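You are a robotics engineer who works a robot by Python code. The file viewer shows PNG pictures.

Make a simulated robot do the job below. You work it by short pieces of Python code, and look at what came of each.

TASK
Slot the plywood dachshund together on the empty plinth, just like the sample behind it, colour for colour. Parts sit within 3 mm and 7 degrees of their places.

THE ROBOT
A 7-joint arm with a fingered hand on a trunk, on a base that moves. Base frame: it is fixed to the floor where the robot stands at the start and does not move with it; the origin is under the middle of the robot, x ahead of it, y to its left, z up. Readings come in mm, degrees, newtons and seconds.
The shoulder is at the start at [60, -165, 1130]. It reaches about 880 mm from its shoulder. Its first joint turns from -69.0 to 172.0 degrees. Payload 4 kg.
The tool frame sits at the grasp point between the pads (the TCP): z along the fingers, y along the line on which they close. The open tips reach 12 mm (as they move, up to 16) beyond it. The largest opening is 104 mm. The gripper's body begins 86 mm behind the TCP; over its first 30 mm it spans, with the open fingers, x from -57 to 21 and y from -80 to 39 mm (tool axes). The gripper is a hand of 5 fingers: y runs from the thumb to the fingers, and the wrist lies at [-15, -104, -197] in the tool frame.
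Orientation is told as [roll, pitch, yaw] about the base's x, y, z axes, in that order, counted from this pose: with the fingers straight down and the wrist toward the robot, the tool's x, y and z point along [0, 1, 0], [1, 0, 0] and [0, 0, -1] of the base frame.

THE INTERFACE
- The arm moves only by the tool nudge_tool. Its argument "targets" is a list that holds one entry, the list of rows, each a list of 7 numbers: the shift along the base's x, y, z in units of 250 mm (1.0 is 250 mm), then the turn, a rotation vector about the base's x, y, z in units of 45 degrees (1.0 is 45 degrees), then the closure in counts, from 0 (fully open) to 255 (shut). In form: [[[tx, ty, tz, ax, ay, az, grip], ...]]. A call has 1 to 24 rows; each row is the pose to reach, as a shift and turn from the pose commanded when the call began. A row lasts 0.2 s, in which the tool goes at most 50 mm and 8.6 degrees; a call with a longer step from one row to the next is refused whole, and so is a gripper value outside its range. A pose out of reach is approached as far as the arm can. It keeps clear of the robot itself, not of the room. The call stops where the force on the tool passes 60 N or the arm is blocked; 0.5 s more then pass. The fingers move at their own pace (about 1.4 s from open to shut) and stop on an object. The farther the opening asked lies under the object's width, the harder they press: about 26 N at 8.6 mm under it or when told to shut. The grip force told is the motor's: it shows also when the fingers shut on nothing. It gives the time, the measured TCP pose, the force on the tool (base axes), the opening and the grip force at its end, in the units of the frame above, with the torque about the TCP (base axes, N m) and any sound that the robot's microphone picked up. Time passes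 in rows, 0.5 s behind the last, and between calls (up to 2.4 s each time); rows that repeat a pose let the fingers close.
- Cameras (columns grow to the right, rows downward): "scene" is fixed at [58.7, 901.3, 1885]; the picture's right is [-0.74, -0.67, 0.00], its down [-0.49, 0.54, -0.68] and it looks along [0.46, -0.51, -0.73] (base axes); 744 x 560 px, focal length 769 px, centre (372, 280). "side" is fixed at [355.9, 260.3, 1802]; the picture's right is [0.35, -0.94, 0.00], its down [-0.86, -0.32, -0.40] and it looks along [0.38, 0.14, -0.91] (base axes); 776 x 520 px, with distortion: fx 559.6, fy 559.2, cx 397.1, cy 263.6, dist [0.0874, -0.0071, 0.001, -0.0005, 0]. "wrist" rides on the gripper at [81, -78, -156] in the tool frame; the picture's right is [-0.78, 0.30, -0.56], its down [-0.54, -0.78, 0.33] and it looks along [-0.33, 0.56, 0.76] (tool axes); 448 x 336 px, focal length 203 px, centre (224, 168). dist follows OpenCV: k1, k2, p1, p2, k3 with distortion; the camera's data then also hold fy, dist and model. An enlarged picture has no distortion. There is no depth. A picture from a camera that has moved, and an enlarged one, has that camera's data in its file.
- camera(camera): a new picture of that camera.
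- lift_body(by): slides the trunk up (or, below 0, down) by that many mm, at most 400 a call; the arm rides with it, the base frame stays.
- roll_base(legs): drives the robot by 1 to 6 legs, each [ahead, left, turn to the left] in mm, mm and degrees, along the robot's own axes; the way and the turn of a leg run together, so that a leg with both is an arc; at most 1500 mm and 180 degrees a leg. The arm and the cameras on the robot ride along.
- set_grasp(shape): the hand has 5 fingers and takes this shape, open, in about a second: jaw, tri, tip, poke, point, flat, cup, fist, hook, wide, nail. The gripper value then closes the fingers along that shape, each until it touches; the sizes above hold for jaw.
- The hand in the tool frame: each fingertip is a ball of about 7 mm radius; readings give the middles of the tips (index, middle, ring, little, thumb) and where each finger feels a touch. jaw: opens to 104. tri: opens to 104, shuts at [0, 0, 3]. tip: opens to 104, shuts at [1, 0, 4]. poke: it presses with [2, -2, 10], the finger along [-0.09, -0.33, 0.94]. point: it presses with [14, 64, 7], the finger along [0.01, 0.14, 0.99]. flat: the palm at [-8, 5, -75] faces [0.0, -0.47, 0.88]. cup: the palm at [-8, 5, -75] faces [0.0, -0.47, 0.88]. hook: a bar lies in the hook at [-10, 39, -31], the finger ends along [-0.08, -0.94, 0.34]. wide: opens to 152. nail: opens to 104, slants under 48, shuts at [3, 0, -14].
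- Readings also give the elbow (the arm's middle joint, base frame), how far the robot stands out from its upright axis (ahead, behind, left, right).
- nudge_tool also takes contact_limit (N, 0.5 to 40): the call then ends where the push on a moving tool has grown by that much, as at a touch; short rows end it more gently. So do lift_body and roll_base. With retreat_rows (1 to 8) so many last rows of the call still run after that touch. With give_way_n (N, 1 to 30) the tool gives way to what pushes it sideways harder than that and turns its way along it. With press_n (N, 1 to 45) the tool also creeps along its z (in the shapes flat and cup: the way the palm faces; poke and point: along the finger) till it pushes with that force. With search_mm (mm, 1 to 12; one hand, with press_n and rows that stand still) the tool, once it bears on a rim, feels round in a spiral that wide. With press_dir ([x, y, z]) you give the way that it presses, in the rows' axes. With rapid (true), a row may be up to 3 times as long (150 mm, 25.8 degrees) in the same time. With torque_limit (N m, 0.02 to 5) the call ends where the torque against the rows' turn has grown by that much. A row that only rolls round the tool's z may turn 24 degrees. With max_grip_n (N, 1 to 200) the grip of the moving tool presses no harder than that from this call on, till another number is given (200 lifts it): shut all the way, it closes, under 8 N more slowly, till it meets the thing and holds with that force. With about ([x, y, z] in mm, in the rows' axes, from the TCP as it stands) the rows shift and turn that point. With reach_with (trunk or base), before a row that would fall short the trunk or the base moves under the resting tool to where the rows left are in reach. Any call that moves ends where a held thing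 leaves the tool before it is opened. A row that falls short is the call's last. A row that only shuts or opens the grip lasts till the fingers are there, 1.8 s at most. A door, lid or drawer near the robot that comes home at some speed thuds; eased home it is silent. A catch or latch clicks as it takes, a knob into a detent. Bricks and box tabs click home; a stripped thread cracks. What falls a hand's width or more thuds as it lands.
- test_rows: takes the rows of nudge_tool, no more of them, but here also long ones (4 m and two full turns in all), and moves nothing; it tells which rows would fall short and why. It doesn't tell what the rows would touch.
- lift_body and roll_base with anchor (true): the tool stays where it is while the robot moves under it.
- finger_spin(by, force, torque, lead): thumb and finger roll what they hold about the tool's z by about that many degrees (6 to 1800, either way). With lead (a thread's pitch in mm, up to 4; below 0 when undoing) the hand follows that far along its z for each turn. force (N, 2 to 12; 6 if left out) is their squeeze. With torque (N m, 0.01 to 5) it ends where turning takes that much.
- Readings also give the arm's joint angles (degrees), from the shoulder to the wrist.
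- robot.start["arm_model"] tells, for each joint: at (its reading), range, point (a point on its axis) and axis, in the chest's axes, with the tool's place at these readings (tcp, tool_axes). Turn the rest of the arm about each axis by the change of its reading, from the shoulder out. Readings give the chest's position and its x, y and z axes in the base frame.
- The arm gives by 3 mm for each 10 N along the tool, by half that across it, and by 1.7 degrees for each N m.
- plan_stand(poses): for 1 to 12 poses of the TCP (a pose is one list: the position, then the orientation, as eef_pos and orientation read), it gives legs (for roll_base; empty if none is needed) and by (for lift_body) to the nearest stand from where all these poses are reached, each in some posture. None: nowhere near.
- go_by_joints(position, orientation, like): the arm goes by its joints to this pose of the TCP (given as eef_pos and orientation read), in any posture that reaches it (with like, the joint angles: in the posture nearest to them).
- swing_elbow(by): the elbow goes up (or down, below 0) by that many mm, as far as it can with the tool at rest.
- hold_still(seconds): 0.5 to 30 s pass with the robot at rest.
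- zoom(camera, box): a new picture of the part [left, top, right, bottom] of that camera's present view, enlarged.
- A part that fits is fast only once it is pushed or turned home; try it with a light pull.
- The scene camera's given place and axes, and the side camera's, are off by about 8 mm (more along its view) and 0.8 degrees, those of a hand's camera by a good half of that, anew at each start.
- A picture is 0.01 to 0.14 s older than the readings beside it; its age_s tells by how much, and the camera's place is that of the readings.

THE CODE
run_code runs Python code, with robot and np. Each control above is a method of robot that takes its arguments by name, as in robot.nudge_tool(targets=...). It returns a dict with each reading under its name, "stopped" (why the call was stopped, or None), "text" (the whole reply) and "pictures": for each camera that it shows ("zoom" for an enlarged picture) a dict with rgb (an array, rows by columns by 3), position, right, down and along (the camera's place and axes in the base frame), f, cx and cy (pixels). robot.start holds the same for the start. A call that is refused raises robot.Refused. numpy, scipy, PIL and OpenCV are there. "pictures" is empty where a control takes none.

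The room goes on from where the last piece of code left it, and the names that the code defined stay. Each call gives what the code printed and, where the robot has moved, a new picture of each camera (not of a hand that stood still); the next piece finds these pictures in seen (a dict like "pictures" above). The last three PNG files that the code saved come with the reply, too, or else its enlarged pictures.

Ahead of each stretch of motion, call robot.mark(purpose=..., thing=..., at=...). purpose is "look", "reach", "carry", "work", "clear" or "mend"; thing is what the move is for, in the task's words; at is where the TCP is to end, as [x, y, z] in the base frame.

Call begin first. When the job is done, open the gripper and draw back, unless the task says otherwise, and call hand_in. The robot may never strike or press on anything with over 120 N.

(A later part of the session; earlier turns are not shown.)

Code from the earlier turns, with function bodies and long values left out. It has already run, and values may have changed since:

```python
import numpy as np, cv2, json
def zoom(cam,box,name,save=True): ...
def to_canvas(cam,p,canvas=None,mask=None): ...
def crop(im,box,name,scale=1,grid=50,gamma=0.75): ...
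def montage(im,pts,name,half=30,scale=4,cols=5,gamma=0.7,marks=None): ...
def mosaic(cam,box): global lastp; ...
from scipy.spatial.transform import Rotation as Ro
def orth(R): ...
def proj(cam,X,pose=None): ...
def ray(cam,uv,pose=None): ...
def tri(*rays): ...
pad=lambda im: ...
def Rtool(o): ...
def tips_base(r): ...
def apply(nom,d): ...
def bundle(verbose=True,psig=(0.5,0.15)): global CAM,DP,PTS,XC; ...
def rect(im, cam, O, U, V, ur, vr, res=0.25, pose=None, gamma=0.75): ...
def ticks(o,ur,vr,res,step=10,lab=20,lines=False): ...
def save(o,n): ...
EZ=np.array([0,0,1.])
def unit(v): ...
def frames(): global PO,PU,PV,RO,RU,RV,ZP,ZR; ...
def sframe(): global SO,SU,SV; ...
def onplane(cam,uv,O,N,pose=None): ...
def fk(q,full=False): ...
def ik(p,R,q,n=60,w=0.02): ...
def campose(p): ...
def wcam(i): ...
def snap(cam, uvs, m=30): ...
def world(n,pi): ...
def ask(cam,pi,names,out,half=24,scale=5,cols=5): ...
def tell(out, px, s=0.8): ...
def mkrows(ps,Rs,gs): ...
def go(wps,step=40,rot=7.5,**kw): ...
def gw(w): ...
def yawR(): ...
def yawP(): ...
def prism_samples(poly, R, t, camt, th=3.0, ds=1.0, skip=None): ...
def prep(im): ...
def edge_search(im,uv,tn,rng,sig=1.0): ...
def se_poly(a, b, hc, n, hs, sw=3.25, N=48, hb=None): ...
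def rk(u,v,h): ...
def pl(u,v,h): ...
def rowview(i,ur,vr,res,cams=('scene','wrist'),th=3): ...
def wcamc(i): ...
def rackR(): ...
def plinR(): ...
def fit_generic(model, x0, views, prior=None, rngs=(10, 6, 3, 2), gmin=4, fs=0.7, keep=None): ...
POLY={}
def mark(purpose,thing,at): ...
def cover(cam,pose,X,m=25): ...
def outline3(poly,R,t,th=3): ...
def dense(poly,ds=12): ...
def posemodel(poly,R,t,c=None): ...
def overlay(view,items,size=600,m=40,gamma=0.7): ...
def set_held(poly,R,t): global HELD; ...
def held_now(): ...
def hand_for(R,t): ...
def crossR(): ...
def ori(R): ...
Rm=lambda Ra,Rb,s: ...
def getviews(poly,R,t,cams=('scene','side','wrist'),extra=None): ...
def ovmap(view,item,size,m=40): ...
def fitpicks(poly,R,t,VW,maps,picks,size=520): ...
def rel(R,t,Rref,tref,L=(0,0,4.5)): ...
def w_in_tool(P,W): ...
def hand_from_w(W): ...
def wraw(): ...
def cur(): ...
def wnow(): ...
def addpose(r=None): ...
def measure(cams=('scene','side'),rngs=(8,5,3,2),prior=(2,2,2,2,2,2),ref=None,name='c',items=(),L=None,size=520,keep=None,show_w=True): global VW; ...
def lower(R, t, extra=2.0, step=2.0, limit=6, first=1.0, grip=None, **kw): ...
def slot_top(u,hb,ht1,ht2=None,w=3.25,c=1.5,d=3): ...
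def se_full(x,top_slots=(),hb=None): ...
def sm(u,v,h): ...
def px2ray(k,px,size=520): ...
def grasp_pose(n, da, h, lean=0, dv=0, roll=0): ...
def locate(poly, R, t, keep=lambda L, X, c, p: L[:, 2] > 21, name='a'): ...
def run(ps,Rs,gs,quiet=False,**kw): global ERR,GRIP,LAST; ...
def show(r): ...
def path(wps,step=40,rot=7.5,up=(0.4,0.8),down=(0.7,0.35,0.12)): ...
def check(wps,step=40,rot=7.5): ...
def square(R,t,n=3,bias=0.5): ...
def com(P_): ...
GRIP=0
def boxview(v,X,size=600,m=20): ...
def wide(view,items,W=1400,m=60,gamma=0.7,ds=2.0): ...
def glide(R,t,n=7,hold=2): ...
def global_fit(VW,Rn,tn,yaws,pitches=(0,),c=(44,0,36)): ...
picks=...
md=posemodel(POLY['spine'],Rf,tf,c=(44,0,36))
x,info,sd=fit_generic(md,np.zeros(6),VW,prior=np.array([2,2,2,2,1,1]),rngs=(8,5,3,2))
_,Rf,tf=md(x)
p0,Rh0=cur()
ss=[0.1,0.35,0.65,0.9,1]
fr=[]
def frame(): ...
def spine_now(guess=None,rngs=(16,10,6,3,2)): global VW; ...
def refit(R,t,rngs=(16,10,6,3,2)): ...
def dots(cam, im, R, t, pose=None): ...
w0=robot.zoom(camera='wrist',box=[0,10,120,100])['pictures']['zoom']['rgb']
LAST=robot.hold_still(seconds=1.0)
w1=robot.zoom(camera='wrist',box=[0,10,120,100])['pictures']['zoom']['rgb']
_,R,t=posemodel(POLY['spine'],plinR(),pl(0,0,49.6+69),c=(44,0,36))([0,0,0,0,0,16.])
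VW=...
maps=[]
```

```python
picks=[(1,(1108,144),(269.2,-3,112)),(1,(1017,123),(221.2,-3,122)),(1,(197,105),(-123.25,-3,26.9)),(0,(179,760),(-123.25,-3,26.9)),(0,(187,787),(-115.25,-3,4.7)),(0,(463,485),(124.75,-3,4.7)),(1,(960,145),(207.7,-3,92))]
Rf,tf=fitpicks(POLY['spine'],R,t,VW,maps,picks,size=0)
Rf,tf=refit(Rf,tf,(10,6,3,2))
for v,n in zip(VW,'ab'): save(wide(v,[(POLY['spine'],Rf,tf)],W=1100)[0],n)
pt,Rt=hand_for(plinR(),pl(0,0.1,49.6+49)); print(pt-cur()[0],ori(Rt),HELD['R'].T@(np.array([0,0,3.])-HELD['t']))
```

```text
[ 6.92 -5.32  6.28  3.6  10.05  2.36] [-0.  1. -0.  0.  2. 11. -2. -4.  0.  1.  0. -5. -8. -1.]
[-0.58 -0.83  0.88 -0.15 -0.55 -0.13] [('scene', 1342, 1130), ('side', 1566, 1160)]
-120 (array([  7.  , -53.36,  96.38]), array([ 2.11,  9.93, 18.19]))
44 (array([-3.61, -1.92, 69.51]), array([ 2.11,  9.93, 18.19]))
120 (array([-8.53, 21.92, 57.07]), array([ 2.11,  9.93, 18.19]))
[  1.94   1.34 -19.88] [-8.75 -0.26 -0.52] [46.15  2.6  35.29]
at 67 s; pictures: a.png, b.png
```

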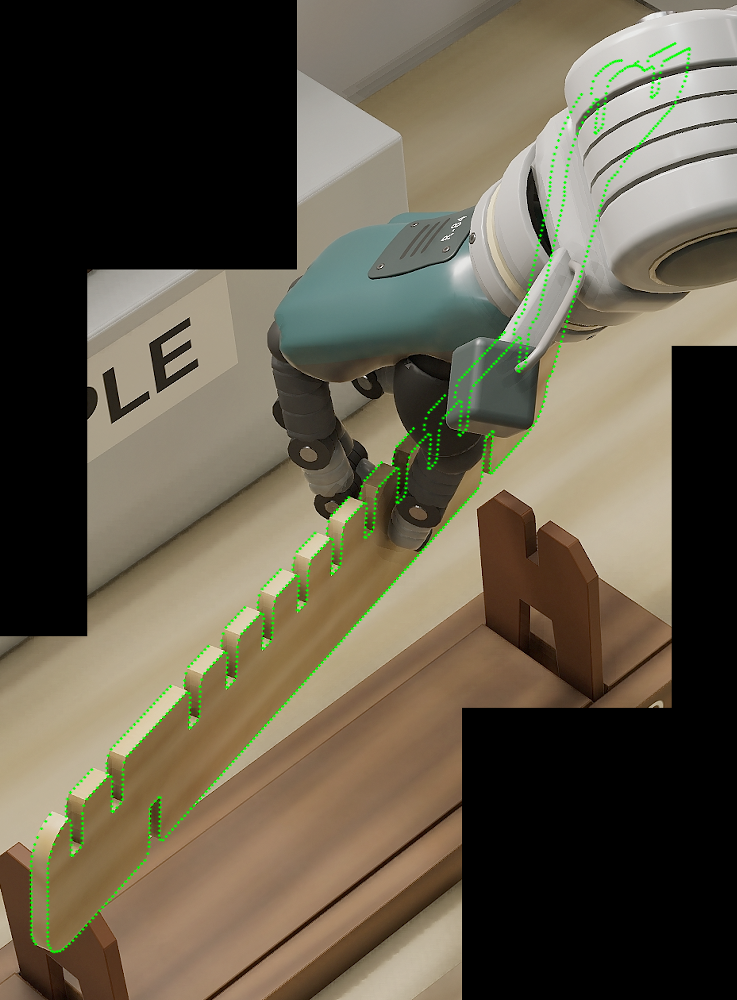

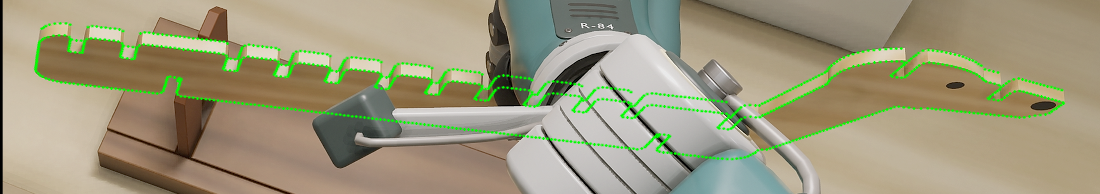

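```python
p0,Rh0=cur(); mark('carry','spine',pt-49*EZ)
n=14; ss=0.5-0.5*np.cos(np.pi*np.arange(1,n+1)/n)
ps=[np.r_[(p0+(pt-p0)*s)[:2],p0[2]+(pt[2]-p0[2])*s**2] for s in ss]+[pt]*2; Rs=[Rm(Rh0,Rt,s) for s in ss]+[Rt]*2
print(robot.test_rows(targets=[mkrows(ps,Rs,[255]*16)])['text'][:30])
run(ps,Rs,[255]*16); print(LAST['fingertips'])
Rf,tf=spine_now()
save(wide(VW[0],[(POLY['spine'],Rf,tf)],W=1000)[0],'a')
```

```text
every row is in reach
fingerti
pos [789.2, 298.0, 935.9] ori [-8.7, -0.1, -0.1] F [0.38, -0.1, -1.0] T [-0.02, 0.02, 0.01] w 0.1 gf 10.3 stop 
    ['touch: [[9.1, 1.0, 4.5], [-8.0, 1.4, 2.9], -, -, [0.1, -4.8, 3.4]]']
  off aim [0.6  2.22 0.73] off command [ 0.83  0.75 -0.61]
[[9.0, 4.8, 4.9], [-8.0, 6.4, 3.0], [-25.7, -5.3, -65.9], [-37.1, -4.9, -70.0], [1.0, -10.5, 3.1]]
[ 2.56  1.06 -0.85 -5.39  0.3   1.63] [('scene', 1591, 1314), ('side', 1378, 708)]
-120 (array([ 0.41, -7.25, 49.82]), array([-5.46,  0.18,  2.1 ]))
44 (array([ 0.3 , -1.26, 49.03]), array([-5.46,  0.18,  2.1 ]))
120 (array([ 0.25,  1.51, 48.66]), array([-5.46,  0.18,  2.1 ]))
at 70 s; pictures: scene, wrist, side, a.png
```

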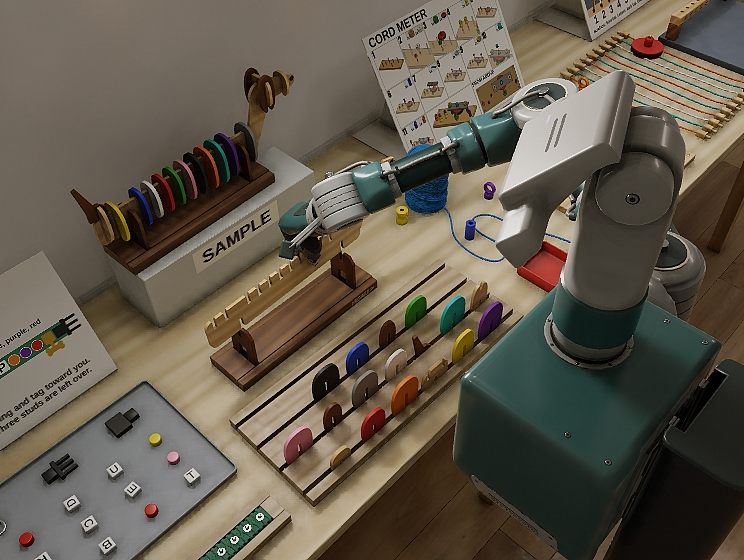

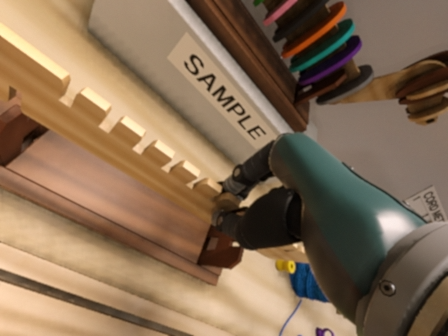

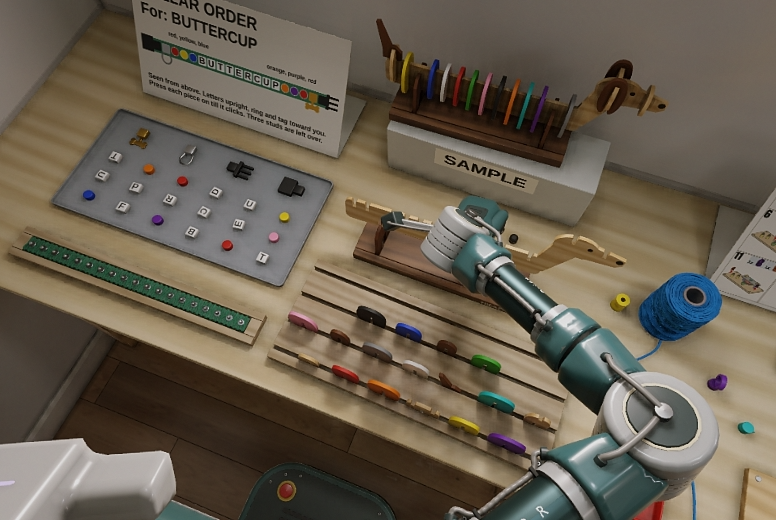

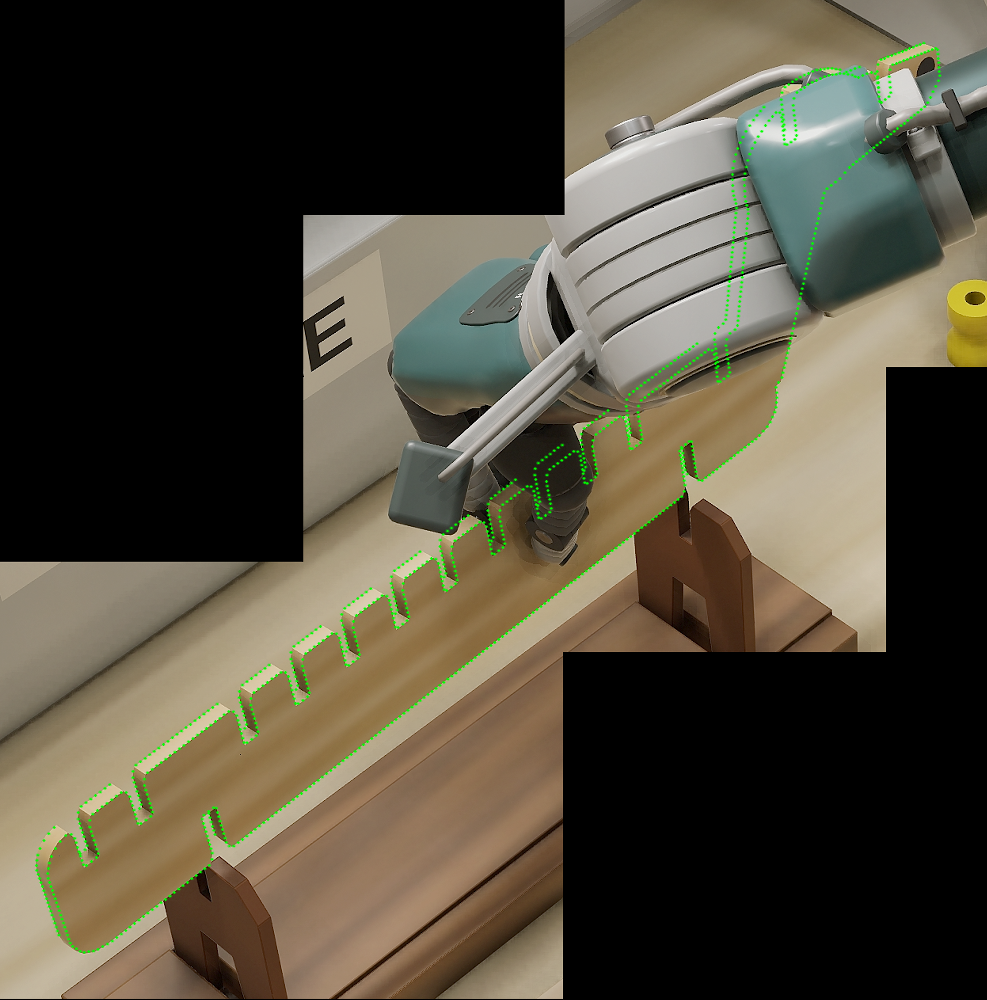

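```python
_,R2,t2=posemodel(POLY['spine'],Rf,tf,c=(44,0,36))([0,0,0,1.1,0,0]); set_held(POLY['spine'],R2,t2)
glide(plinR(),pl(0,0.1,49.6+46),n=8,hold=2); print(LAST['fingertips'])
Rf,tf=spine_now()
save(wide(VW[0],[(POLY['spine'],Rf,tf)],W=1000)[0],'a')
```

```text
pos [786.5, 297.0, 934.4] ori [-9.0, -4.6, -2.1] F [0.22, 0.1, -1.1] T [0.06, 0.02, 0.02] w 0.1 gf 10.2 stop 
    ['touch: [[9.2, 1.1, 5.5], [-8.3, 1.7, 3.4], -, -, [1.3, -4.8, 3.6]]']
  off aim [ 0.41 -1.15 -0.28] off command [ 1.24 -0.39 -0.88]
[[9.0, 4.8, 4.9], [-8.0, 6.4, 3.0], [-25.7, -5.3, -65.9], [-37.1, -4.9, -70.0], [-0.6, -11.6, 3.2]]
[-1.48 -0.95  0.55 -0.33  0.16 -1.12] [('scene', 1565, 1291), ('side', 1600, 877)]
-120 (array([-0.35,  2.69, 46.48]), array([-0.35,  0.07, -1.15]))
44 (array([-0.38, -0.61, 46.27]), array([-0.35,  0.07, -1.15]))
120 (array([-0.4 , -2.14, 46.18]), array([-0.35,  0.07, -1.15]))
at 72 s; pictures: scene, wrist, side, a.png
```

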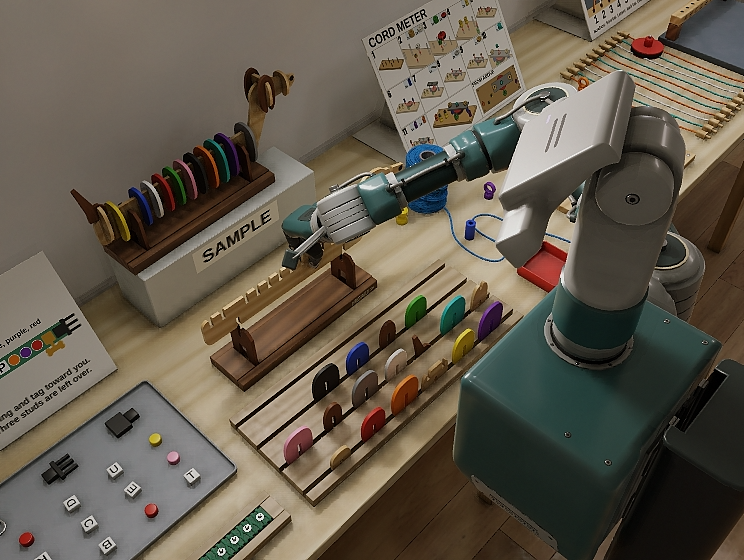

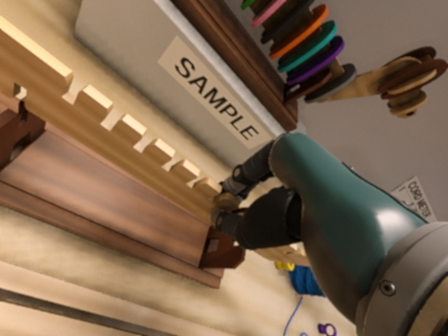

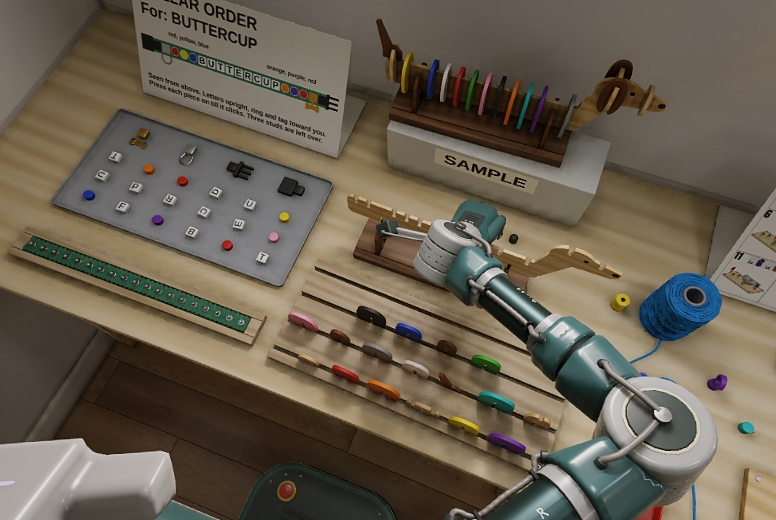

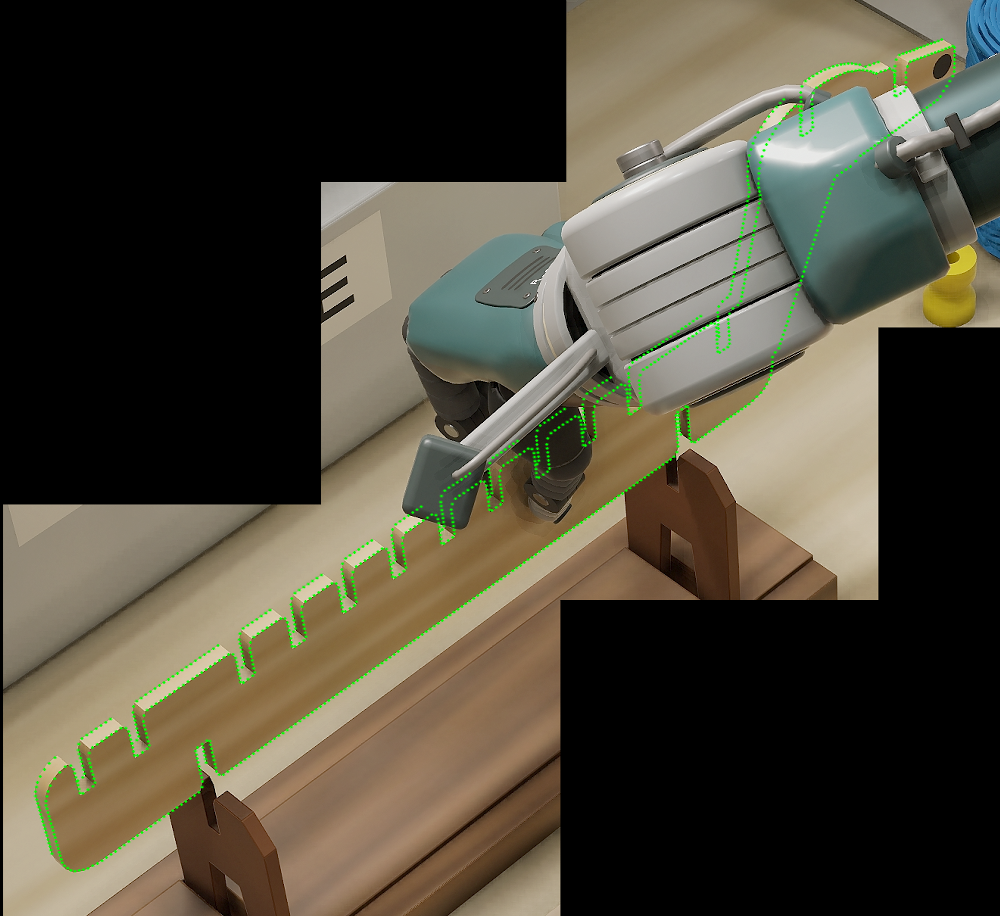

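```python
_,R2,t2=posemodel(POLY['spine'],Rf,tf,c=(44,0,36))([0,0,0,0,0,0.45]); set_held(POLY['spine'],R2,t2)
pt,Rt=hand_for(plinR(),pl(0,0.1,49.6+27)); p0,Rh0=cur()
dz=np.r_[0.5,1.2,np.arange(2.5,p0[2]-pt[2],2),p0[2]-pt[2]]; ss=np.clip(np.arange(1,len(dz)+1)/3,0,1)
run([np.r_[(p0+(pt-p0)*s)[:2],p0[2]-d] for s,d in zip(ss,dz)],[Rm(Rh0,Rt,s) for s in ss],[255]*len(dz),contact_limit=4)
Rf,tf=spine_now()
save(wide(VW[0],[(POLY['spine'],Rf,tf)],W=1000)[0],'a')
```

```text
pos [788.1, 296.3, 914.8] ori [-9.2, -4.8, -1.4] F [0.1, -0.2, -0.4] T [0.02, -0.01, 0.01] w 0.1 gf 10.1 stop 
    ['touch: [[8.9, 0.8, 5.3], [-7.7, 1.4, 1.2], -, -, [0.9, -4.5, 4.1]]']
  off aim [ 2.06 -1.29 -0.53] off command [ 3.31 -1.68 -1.42]
[-1.38 -1.25  0.68  1.16 -1.16 -2.3 ] [('scene', 1533, 1105), ('side', 1653, 949)]
-120 (array([ 0.72,  8.39, 23.72]), array([ 1.11, -1.22, -2.39]))
44 (array([ 0.54,  1.53, 27.16]), array([ 1.11, -1.22, -2.39]))
120 (array([ 0.46, -1.65, 28.75]), array([ 1.11, -1.22, -2.39]))
at 75 s; pictures: scene, wrist, side, a.png
```

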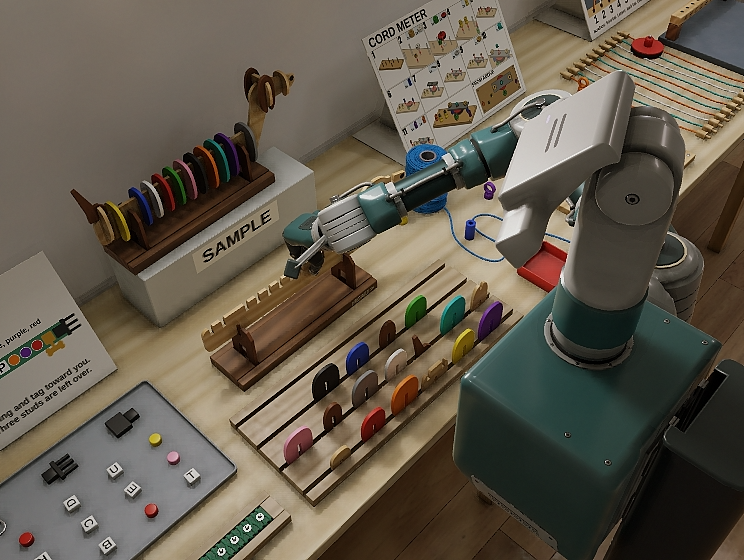

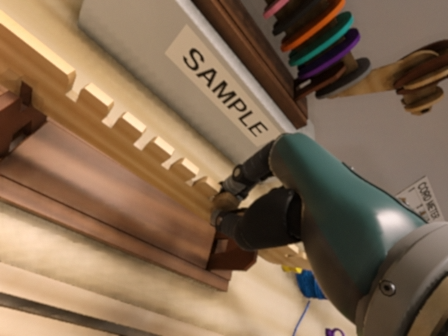

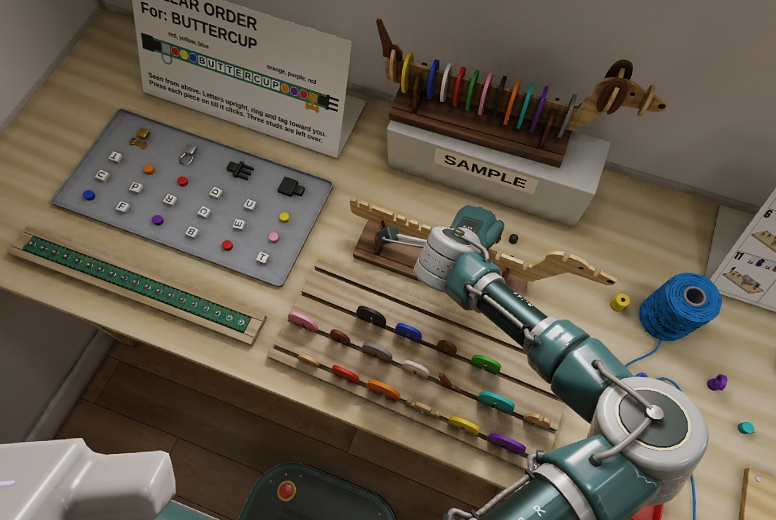

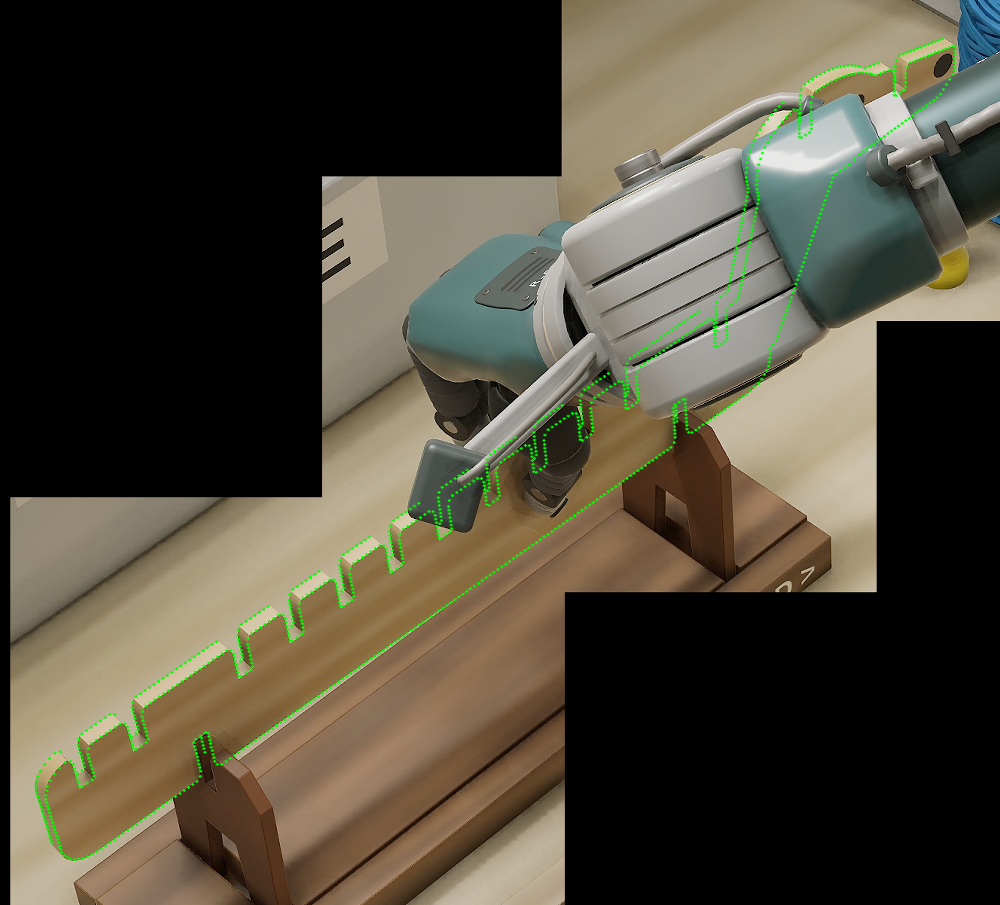

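```python
glide(plinR(),pl(0.2,0.1,49.6+26),n=7,hold=1); print(LAST['fingertips'])
Rf,tf=spine_now()
save(wide(VW[0],[(POLY['spine'],Rf,tf)],W=1000)[0],'a')
```

```text
pos [785.1, 295.5, 912.2] ori [-8.1, -3.6, 0.7] F [0.5, 0.1, -0.7] T [0.02, 0.0, 0.01] w 0.1 gf 10.0 stop 
    ['touch: [[8.5, 0.2, 5.0], [-7.6, -0.1, 2.8], -, -, [0.2, -5.6, 3.2]]']
  off aim [-3.67 -0.62 -0.24] off command [-0.36 -2.3  -1.66]
[[7.8, 6.3, 4.6], [-8.1, 5.1, 3.1], [-25.7, -5.3, -65.9], [-37.1, -4.9, -70.0], [0.0, -11.0, 2.5]]
[-0.73  1.81 -0.5   0.32 -0.91 -1.39] [('scene', 1503, 1135), ('side', 1617, 923)]
-120 (array([ 0.76,  2.65, 22.55]), array([ 0.35, -0.95, -1.47]))
44 (array([ 0.69, -1.56, 25.26]), array([ 0.35, -0.95, -1.47]))
120 (array([ 0.65, -3.51, 26.52]), array([ 0.35, -0.95, -1.47]))
at 77 s; pictures: scene, wrist, side, a.png
```

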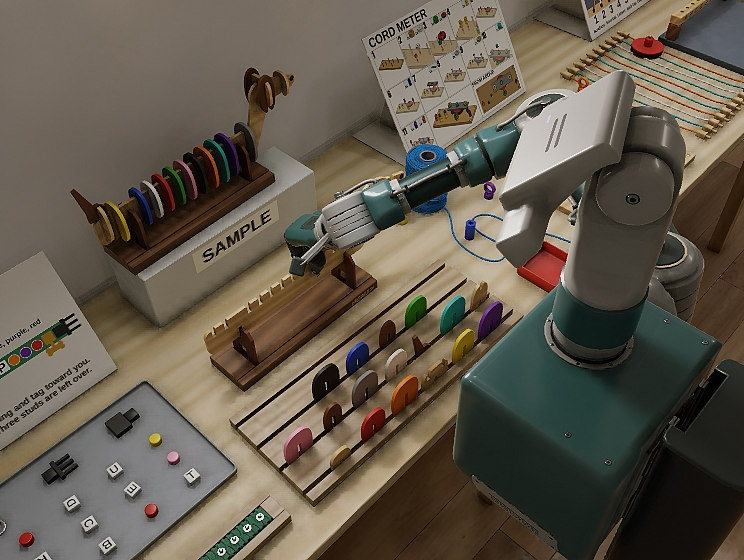

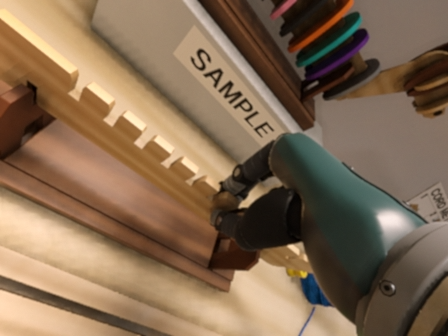

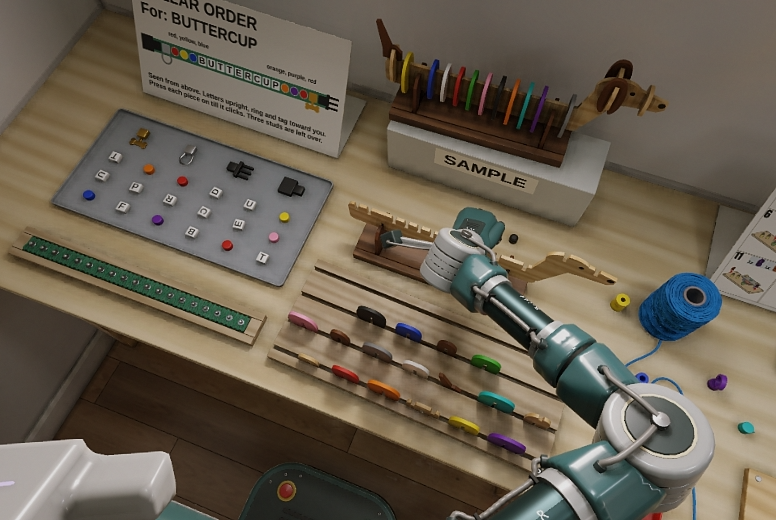

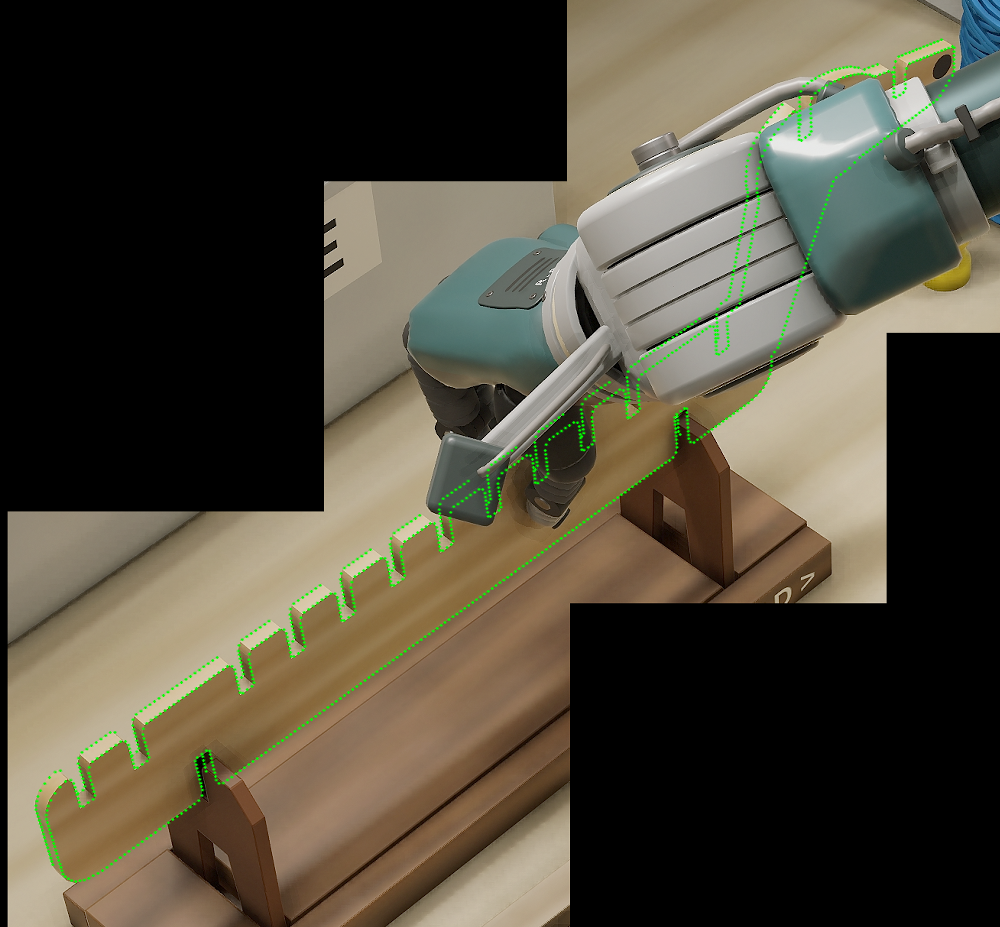

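```python
_,R2,t2=posemodel(POLY['spine'],Rf,tf,c=(44,0,36))([0,0,0,0,0,-0.2]); set_held(POLY['spine'],R2,t2)
glide(plinR(),pl(0.0,0.0,49.6+24.5),n=6,hold=1); print(LAST['fingertips'])
Rf,tf=spine_now()
save(wide(VW[0],[(POLY['spine'],Rf,tf)],W=1000)[0],'a')
```

```text
pos [790.7, 296.7, 911.9] ori [-6.7, -3.3, 2.1] F [0.2, -0.1, -0.6] T [-0.02, 0.05, -0.03] w 0.1 gf 10.3 stop 
    ['touch: [[9.9, 0.9, 4.0], [-9.4, -0.1, 2.6], -, -, [0.3, -5.0, 4.5]]']
  off aim [ 2.77  0.93 -0.28] off command [ 2.41 -1.37 -1.94]
[[7.8, 6.3, 4.6], [-9.7, 5.2, 3.3], [-25.7, -5.3, -65.9], [-37.1, -4.9, -70.0], [0.0, -11.0, 2.5]]
[ 1.73 -0.64  0.47  0.51  3.34  1.83] [('scene', 1434, 1121), ('side', 1606, 1113)]
-120 (array([-0.81, -2.46, 34.81]), array([0.26, 3.52, 1.63]))
44 (array([-1.19,  2.22, 24.76]), array([0.26, 3.52, 1.63]))
120 (array([-1.36,  4.38, 20.1 ]), array([0.26, 3.52, 1.63]))
at 78 s; pictures: scene, wrist, side, a.png
```

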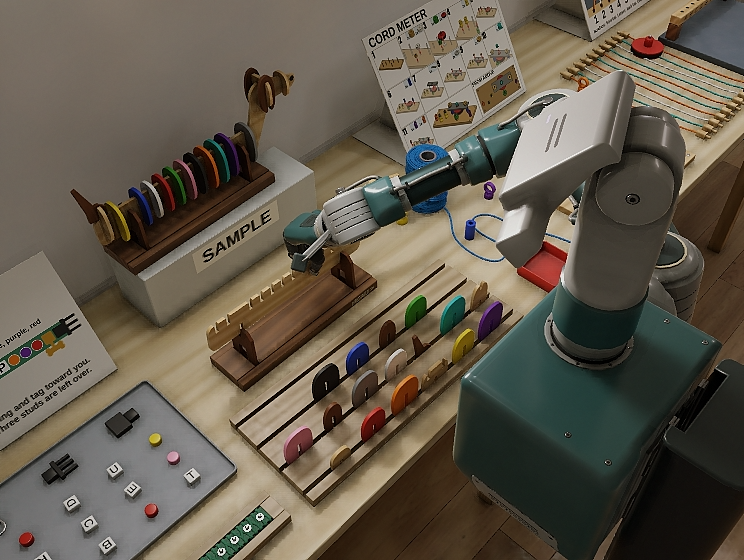

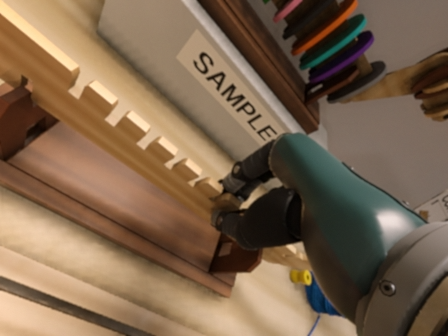

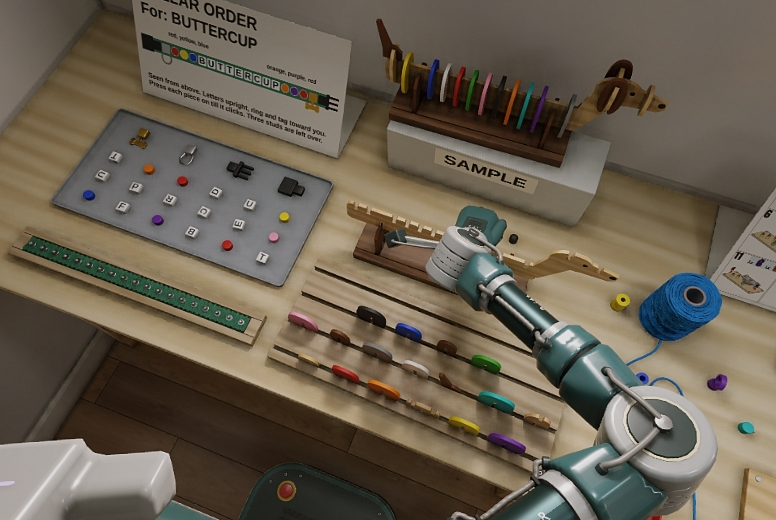

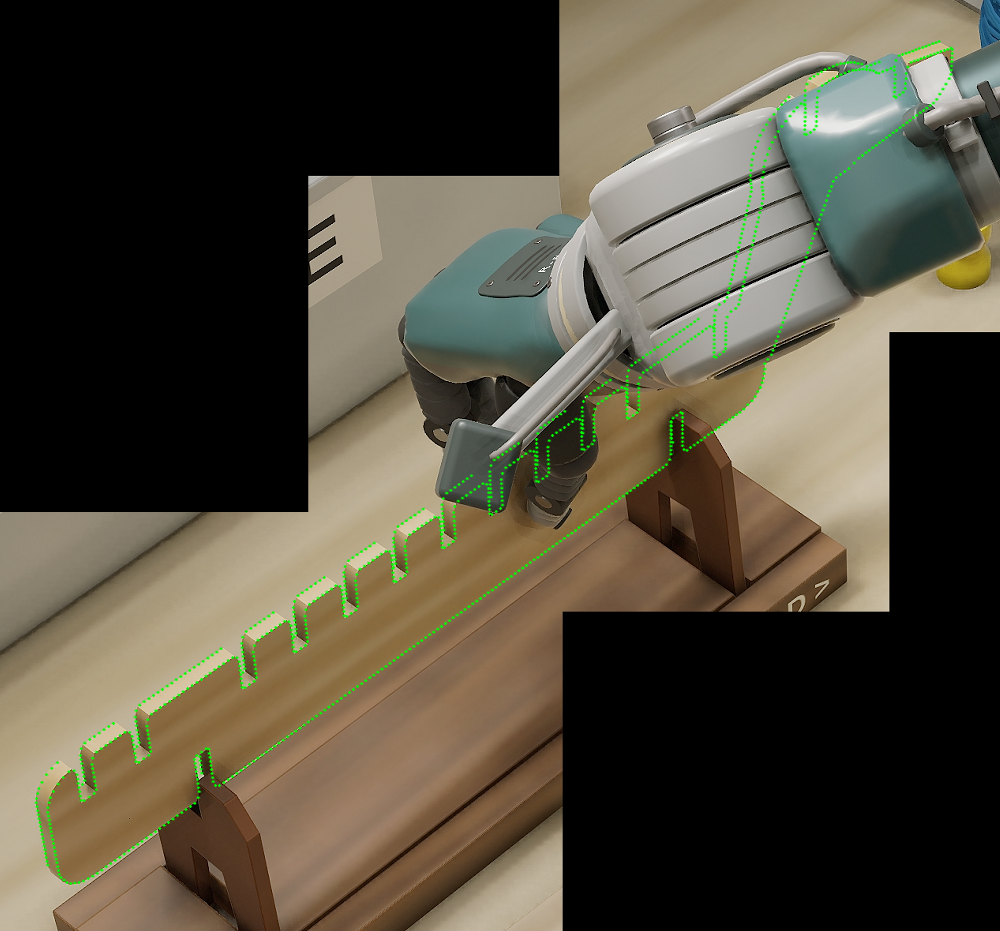

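```python
def nudge_part(du=0,dv=0,dh=0,yaw=0,pitch=0,lean=0,n=5,hold=1,hump=0,**kw):
    p0,Rh0=cur(); d=PU*du+PV*dv+EZ*dh; rv=np.radians(EZ*yaw+PV*pitch+PU*lean)
    ss=list(0.5-0.5*np.cos(np.pi*np.arange(1,n+1)/n))+[1]*hold
    zs=[min(1,2.5*s) if dh>0 else s for s in ss]
    return run([p0+(d-EZ*dh)*s+EZ*dh*z for s,z in zip(ss,zs)],[Ro.from_rotvec(rv*s).as_matrix()@Rh0 for s in ss],[GRIP]*len(ss),**kw)
nudge_part(du=0.6,dv=-1.1,dh=2.5,yaw=-0.9,pitch=-1.0,n=6)
Rf,tf=spine_now()
save(wide(VW[0],[(POLY['spine'],Rf,tf)],W=1000)[0],'a')
```

```text
pos [786.5, 295.2, 915.9] ori [-7.7, -3.6, 1.6] F [-0.3, -0.8, -0.8] T [0.03, 0.0, 0.0] w 0.1 gf 10.3 stop 
    ['touch: [[10.3, 0.9, 3.9], [-9.5, 0.9, 2.9], -, -, [-0.2, -4.5, 3.6]]']
  off aim [-2.17 -0.46  1.78] off command [ 0.23 -1.83 -0.16]
[ 0.01  1.17 -1.06 -0.67  2.32  1.11] [('scene', 1410, 1086), ('side', 1629, 1007)]
-120 (array([-0.21, -6.39, 42.41]), array([-0.19,  5.03,  2.2 ]))
44 (array([-0.96, -0.12, 28.03]), array([-0.19,  5.03,  2.2 ]))
120 (array([-1.31,  2.79, 21.36]), array([-0.19,  5.03,  2.2 ]))
at 80 s; pictures: scene, wrist, side, a.png
```

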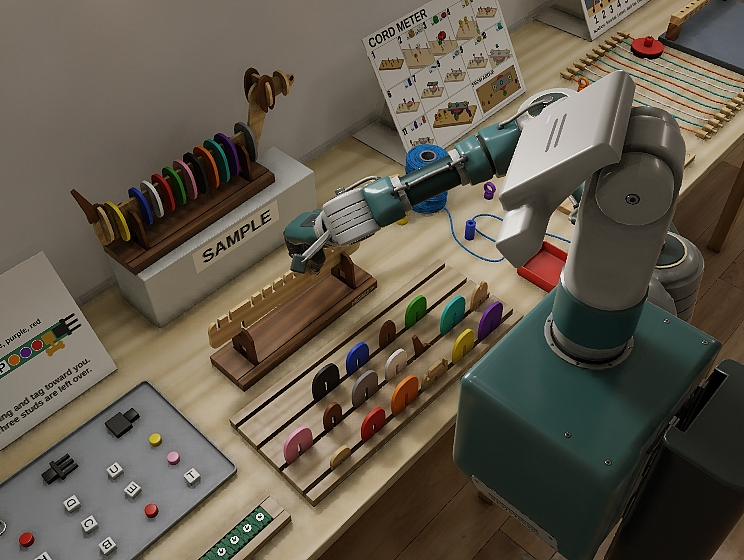

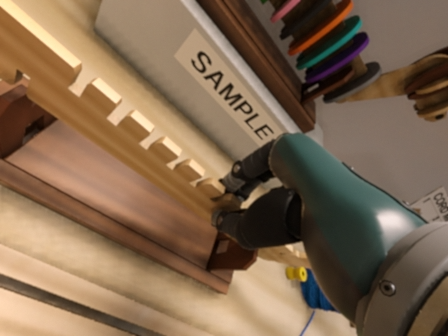

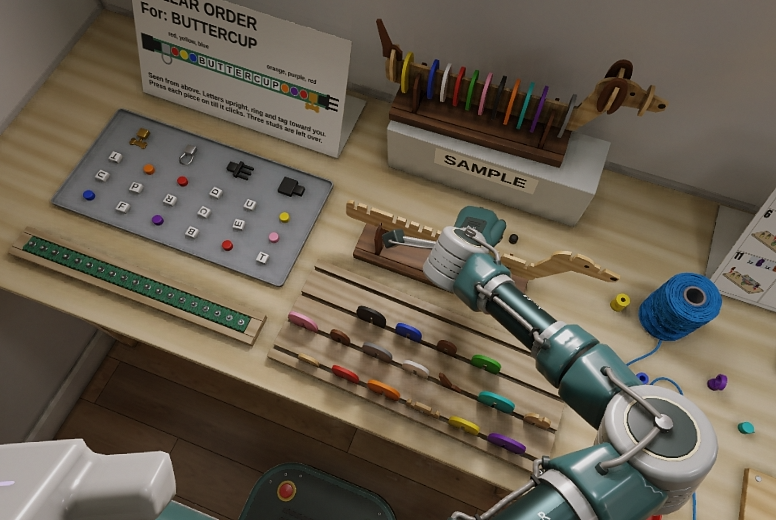

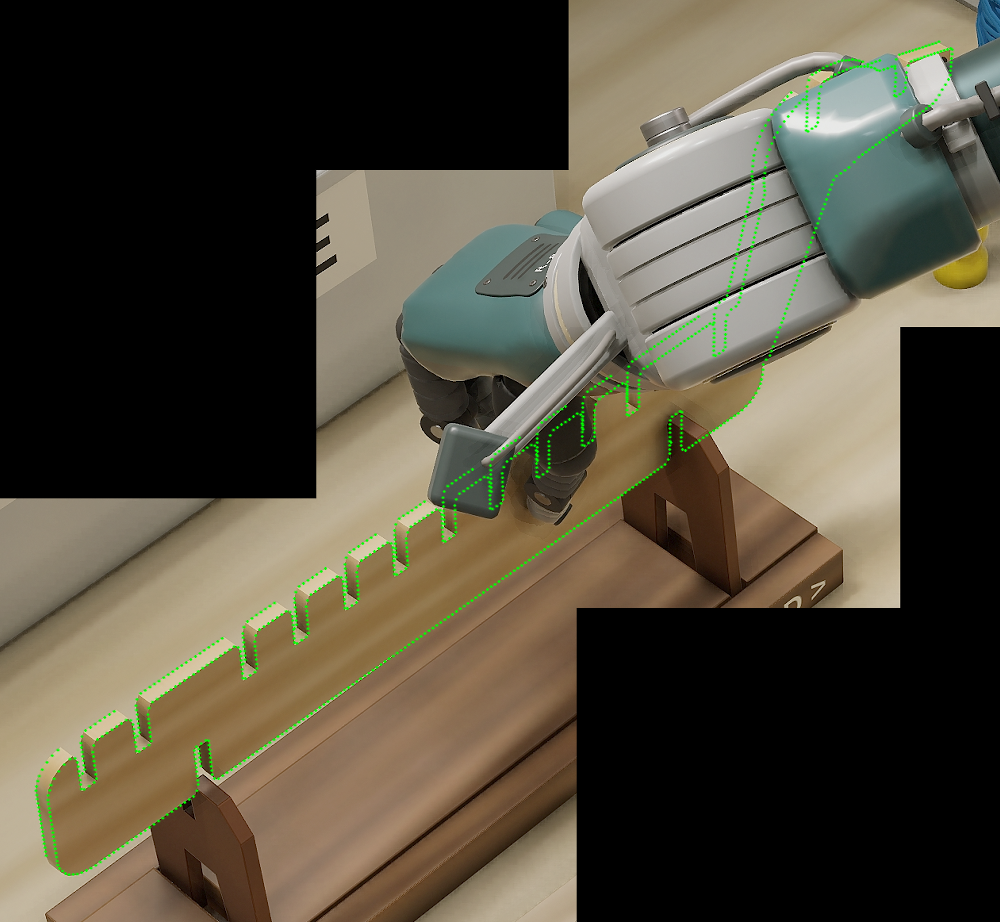

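```python
p0,Rh0=cur()
dz=np.array([0.3,0.8,1.5,2.5,3.5,4.5,5.5,6.5,7.5,8.5,9.5,10.5,11.5,12.5]); ss=0.5-0.5*np.cos(np.pi*np.clip(np.arange(1,15)/5,0,1))
run([p0+PU*0.5*s-EZ*d for s,d in zip(ss,dz)],[Ro.from_rotvec(np.radians(-2.3*s)*EZ).as_matrix()@Rh0 for s in ss],[255]*14,contact_limit=3)
R,t=held_now(); c=t+R@[44,0,4.7]; dh=(c-pl(44,0,49.6+4.7))[2]; print(dh)
Rf,tf=spine_now((plinR(),pl(0,0,49.6+dh)))
save(wide(VW[0],[(POLY['spine'],Rf,tf)],W=1000)[0],'a')
```

```text
pos [787.9, 295.3, 901.2] ori [-7.8, -3.5, -0.6] F [-0.1, 0.8, -0.4] T [-0.03, -0.01, -0.04] w 0.3 gf 10.4 stop 
    ['touch: [[10.2, 1.2, 3.3], [-7.9, 1.2, 2.6], -, -, [1.1, -5.6, 3.2]]']
  off aim [ 1.84  0.32 -1.53] off command [ 2.08 -1.51 -1.69]
13.983162004990277
[ 2.03  0.77 -2.4   0.85  1.45 -0.01] [('scene', 879, 424), ('side', 897, 340)]
-120 (array([ 1.29,  1.23, 15.74]), array([ 0.85,  1.45, -0.01]))
44 (array([ 1.24,  1.23, 11.6 ]), array([ 0.85,  1.45, -0.01]))
120 (array([1.21, 1.23, 9.68]), array([ 0.85,  1.45, -0.01]))
at 83 s; pictures: scene, wrist, side, a.png
```

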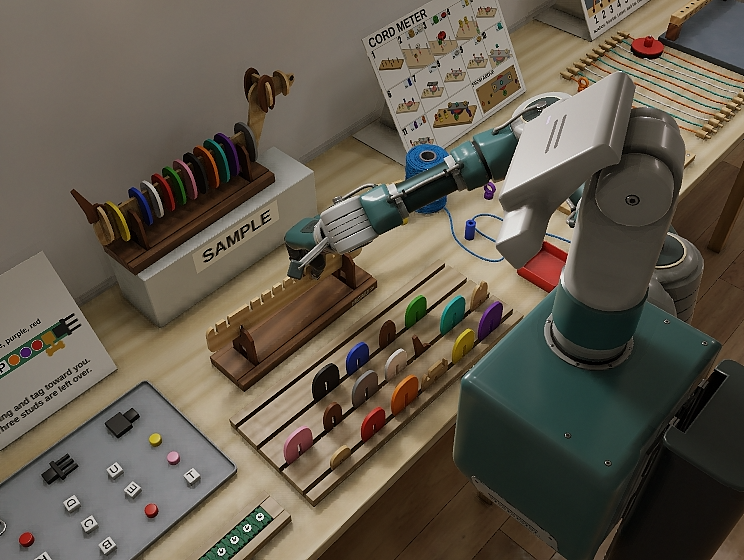

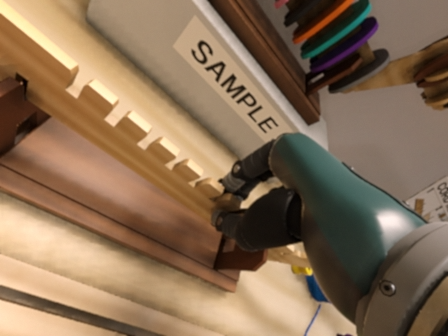

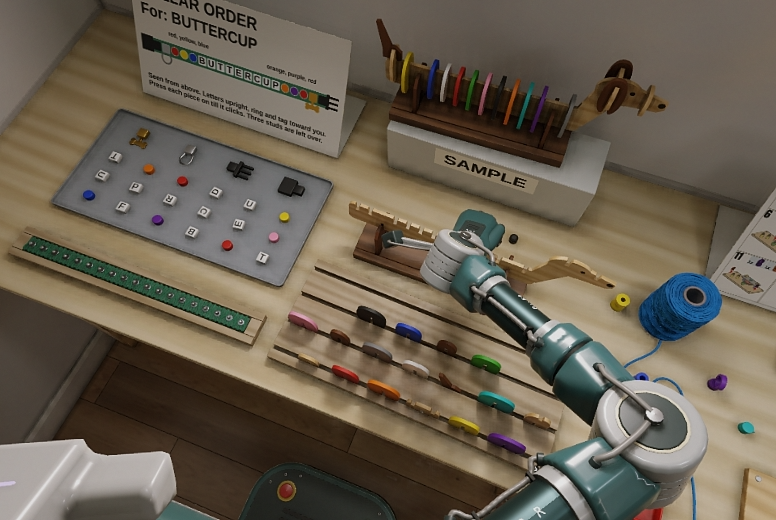

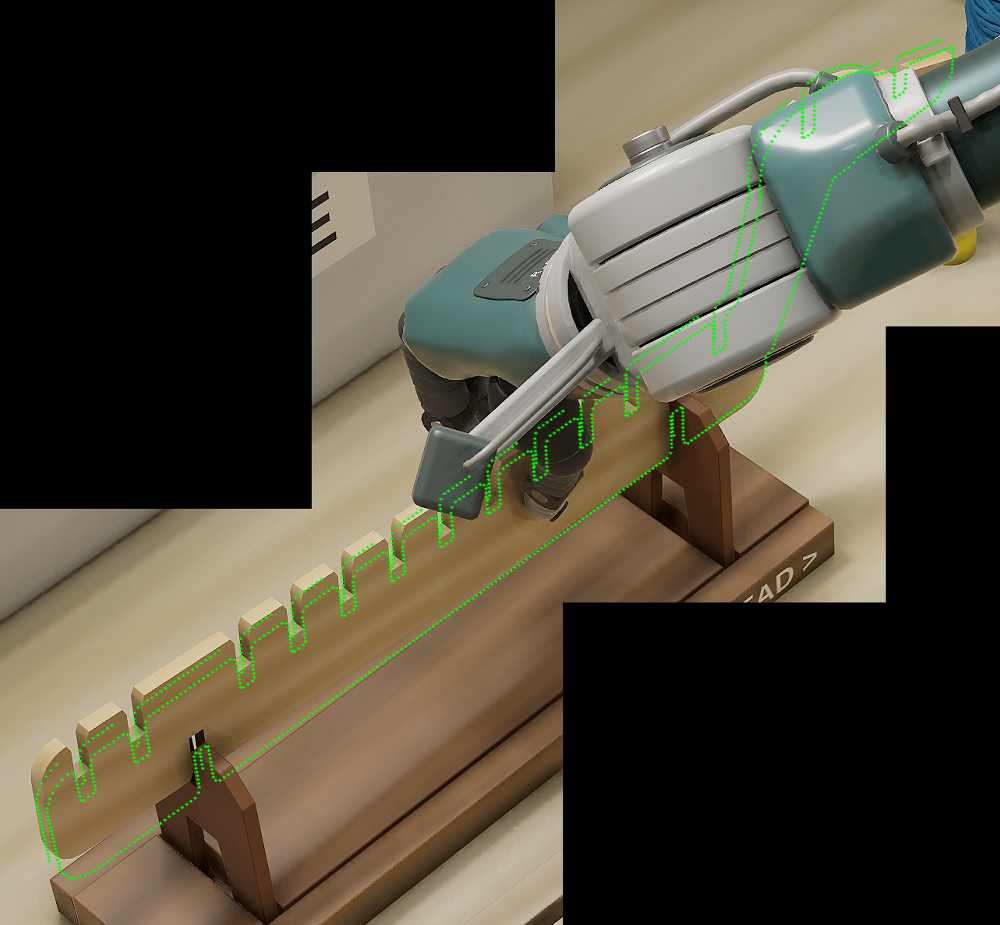

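```python
best=None
for pc in (3,4.5,6):
    _,R,t=posemodel(POLY['spine'],plinR(),pl(0,0,49.6+14),c=(44,0,4.7))([0,0,0,0,pc,0])
    md=posemodel(POLY['spine'],R,t,c=(44,0,36)); x,info,sd=fit_generic(md,np.zeros(6),VW,prior=np.array([1.5,1.5,1.5,2,2,2]),rngs=(16,10,6,3,2)); sc=sum(i[2] for i in info); print(pc,info)
    if best is None or sc>best[0]: best=(sc,md(x))
Rf,tf=refit(*best[1][1:],rngs=(6,3,2))
for v,n in zip(VW,'ab'): save(wide(v,[(POLY['spine'],Rf,tf)],W=1100)[0],n)
```

```text
3 [('scene', 1346, 1078), ('side', 1596, 960)]
4.5 [('scene', 1349, 1077), ('side', 1596, 958)]
6 [('scene', 1350, 1078), ('side', 1596, 959)]
[-0. -0.  0.  0.  0.  0.] [('scene', 1348, 1078), ('side', 1596, 958)]
-120 (array([ 0.07,  1.09, 25.66]), array([ 0.31,  3.85, -0.06]))
44 (array([-0.3 ,  0.95, 14.65]), array([ 0.31,  3.85, -0.06]))
120 (array([-0.47,  0.89,  9.54]), array([ 0.31,  3.85, -0.06]))
at 83 s; pictures: a.png, b.png
```

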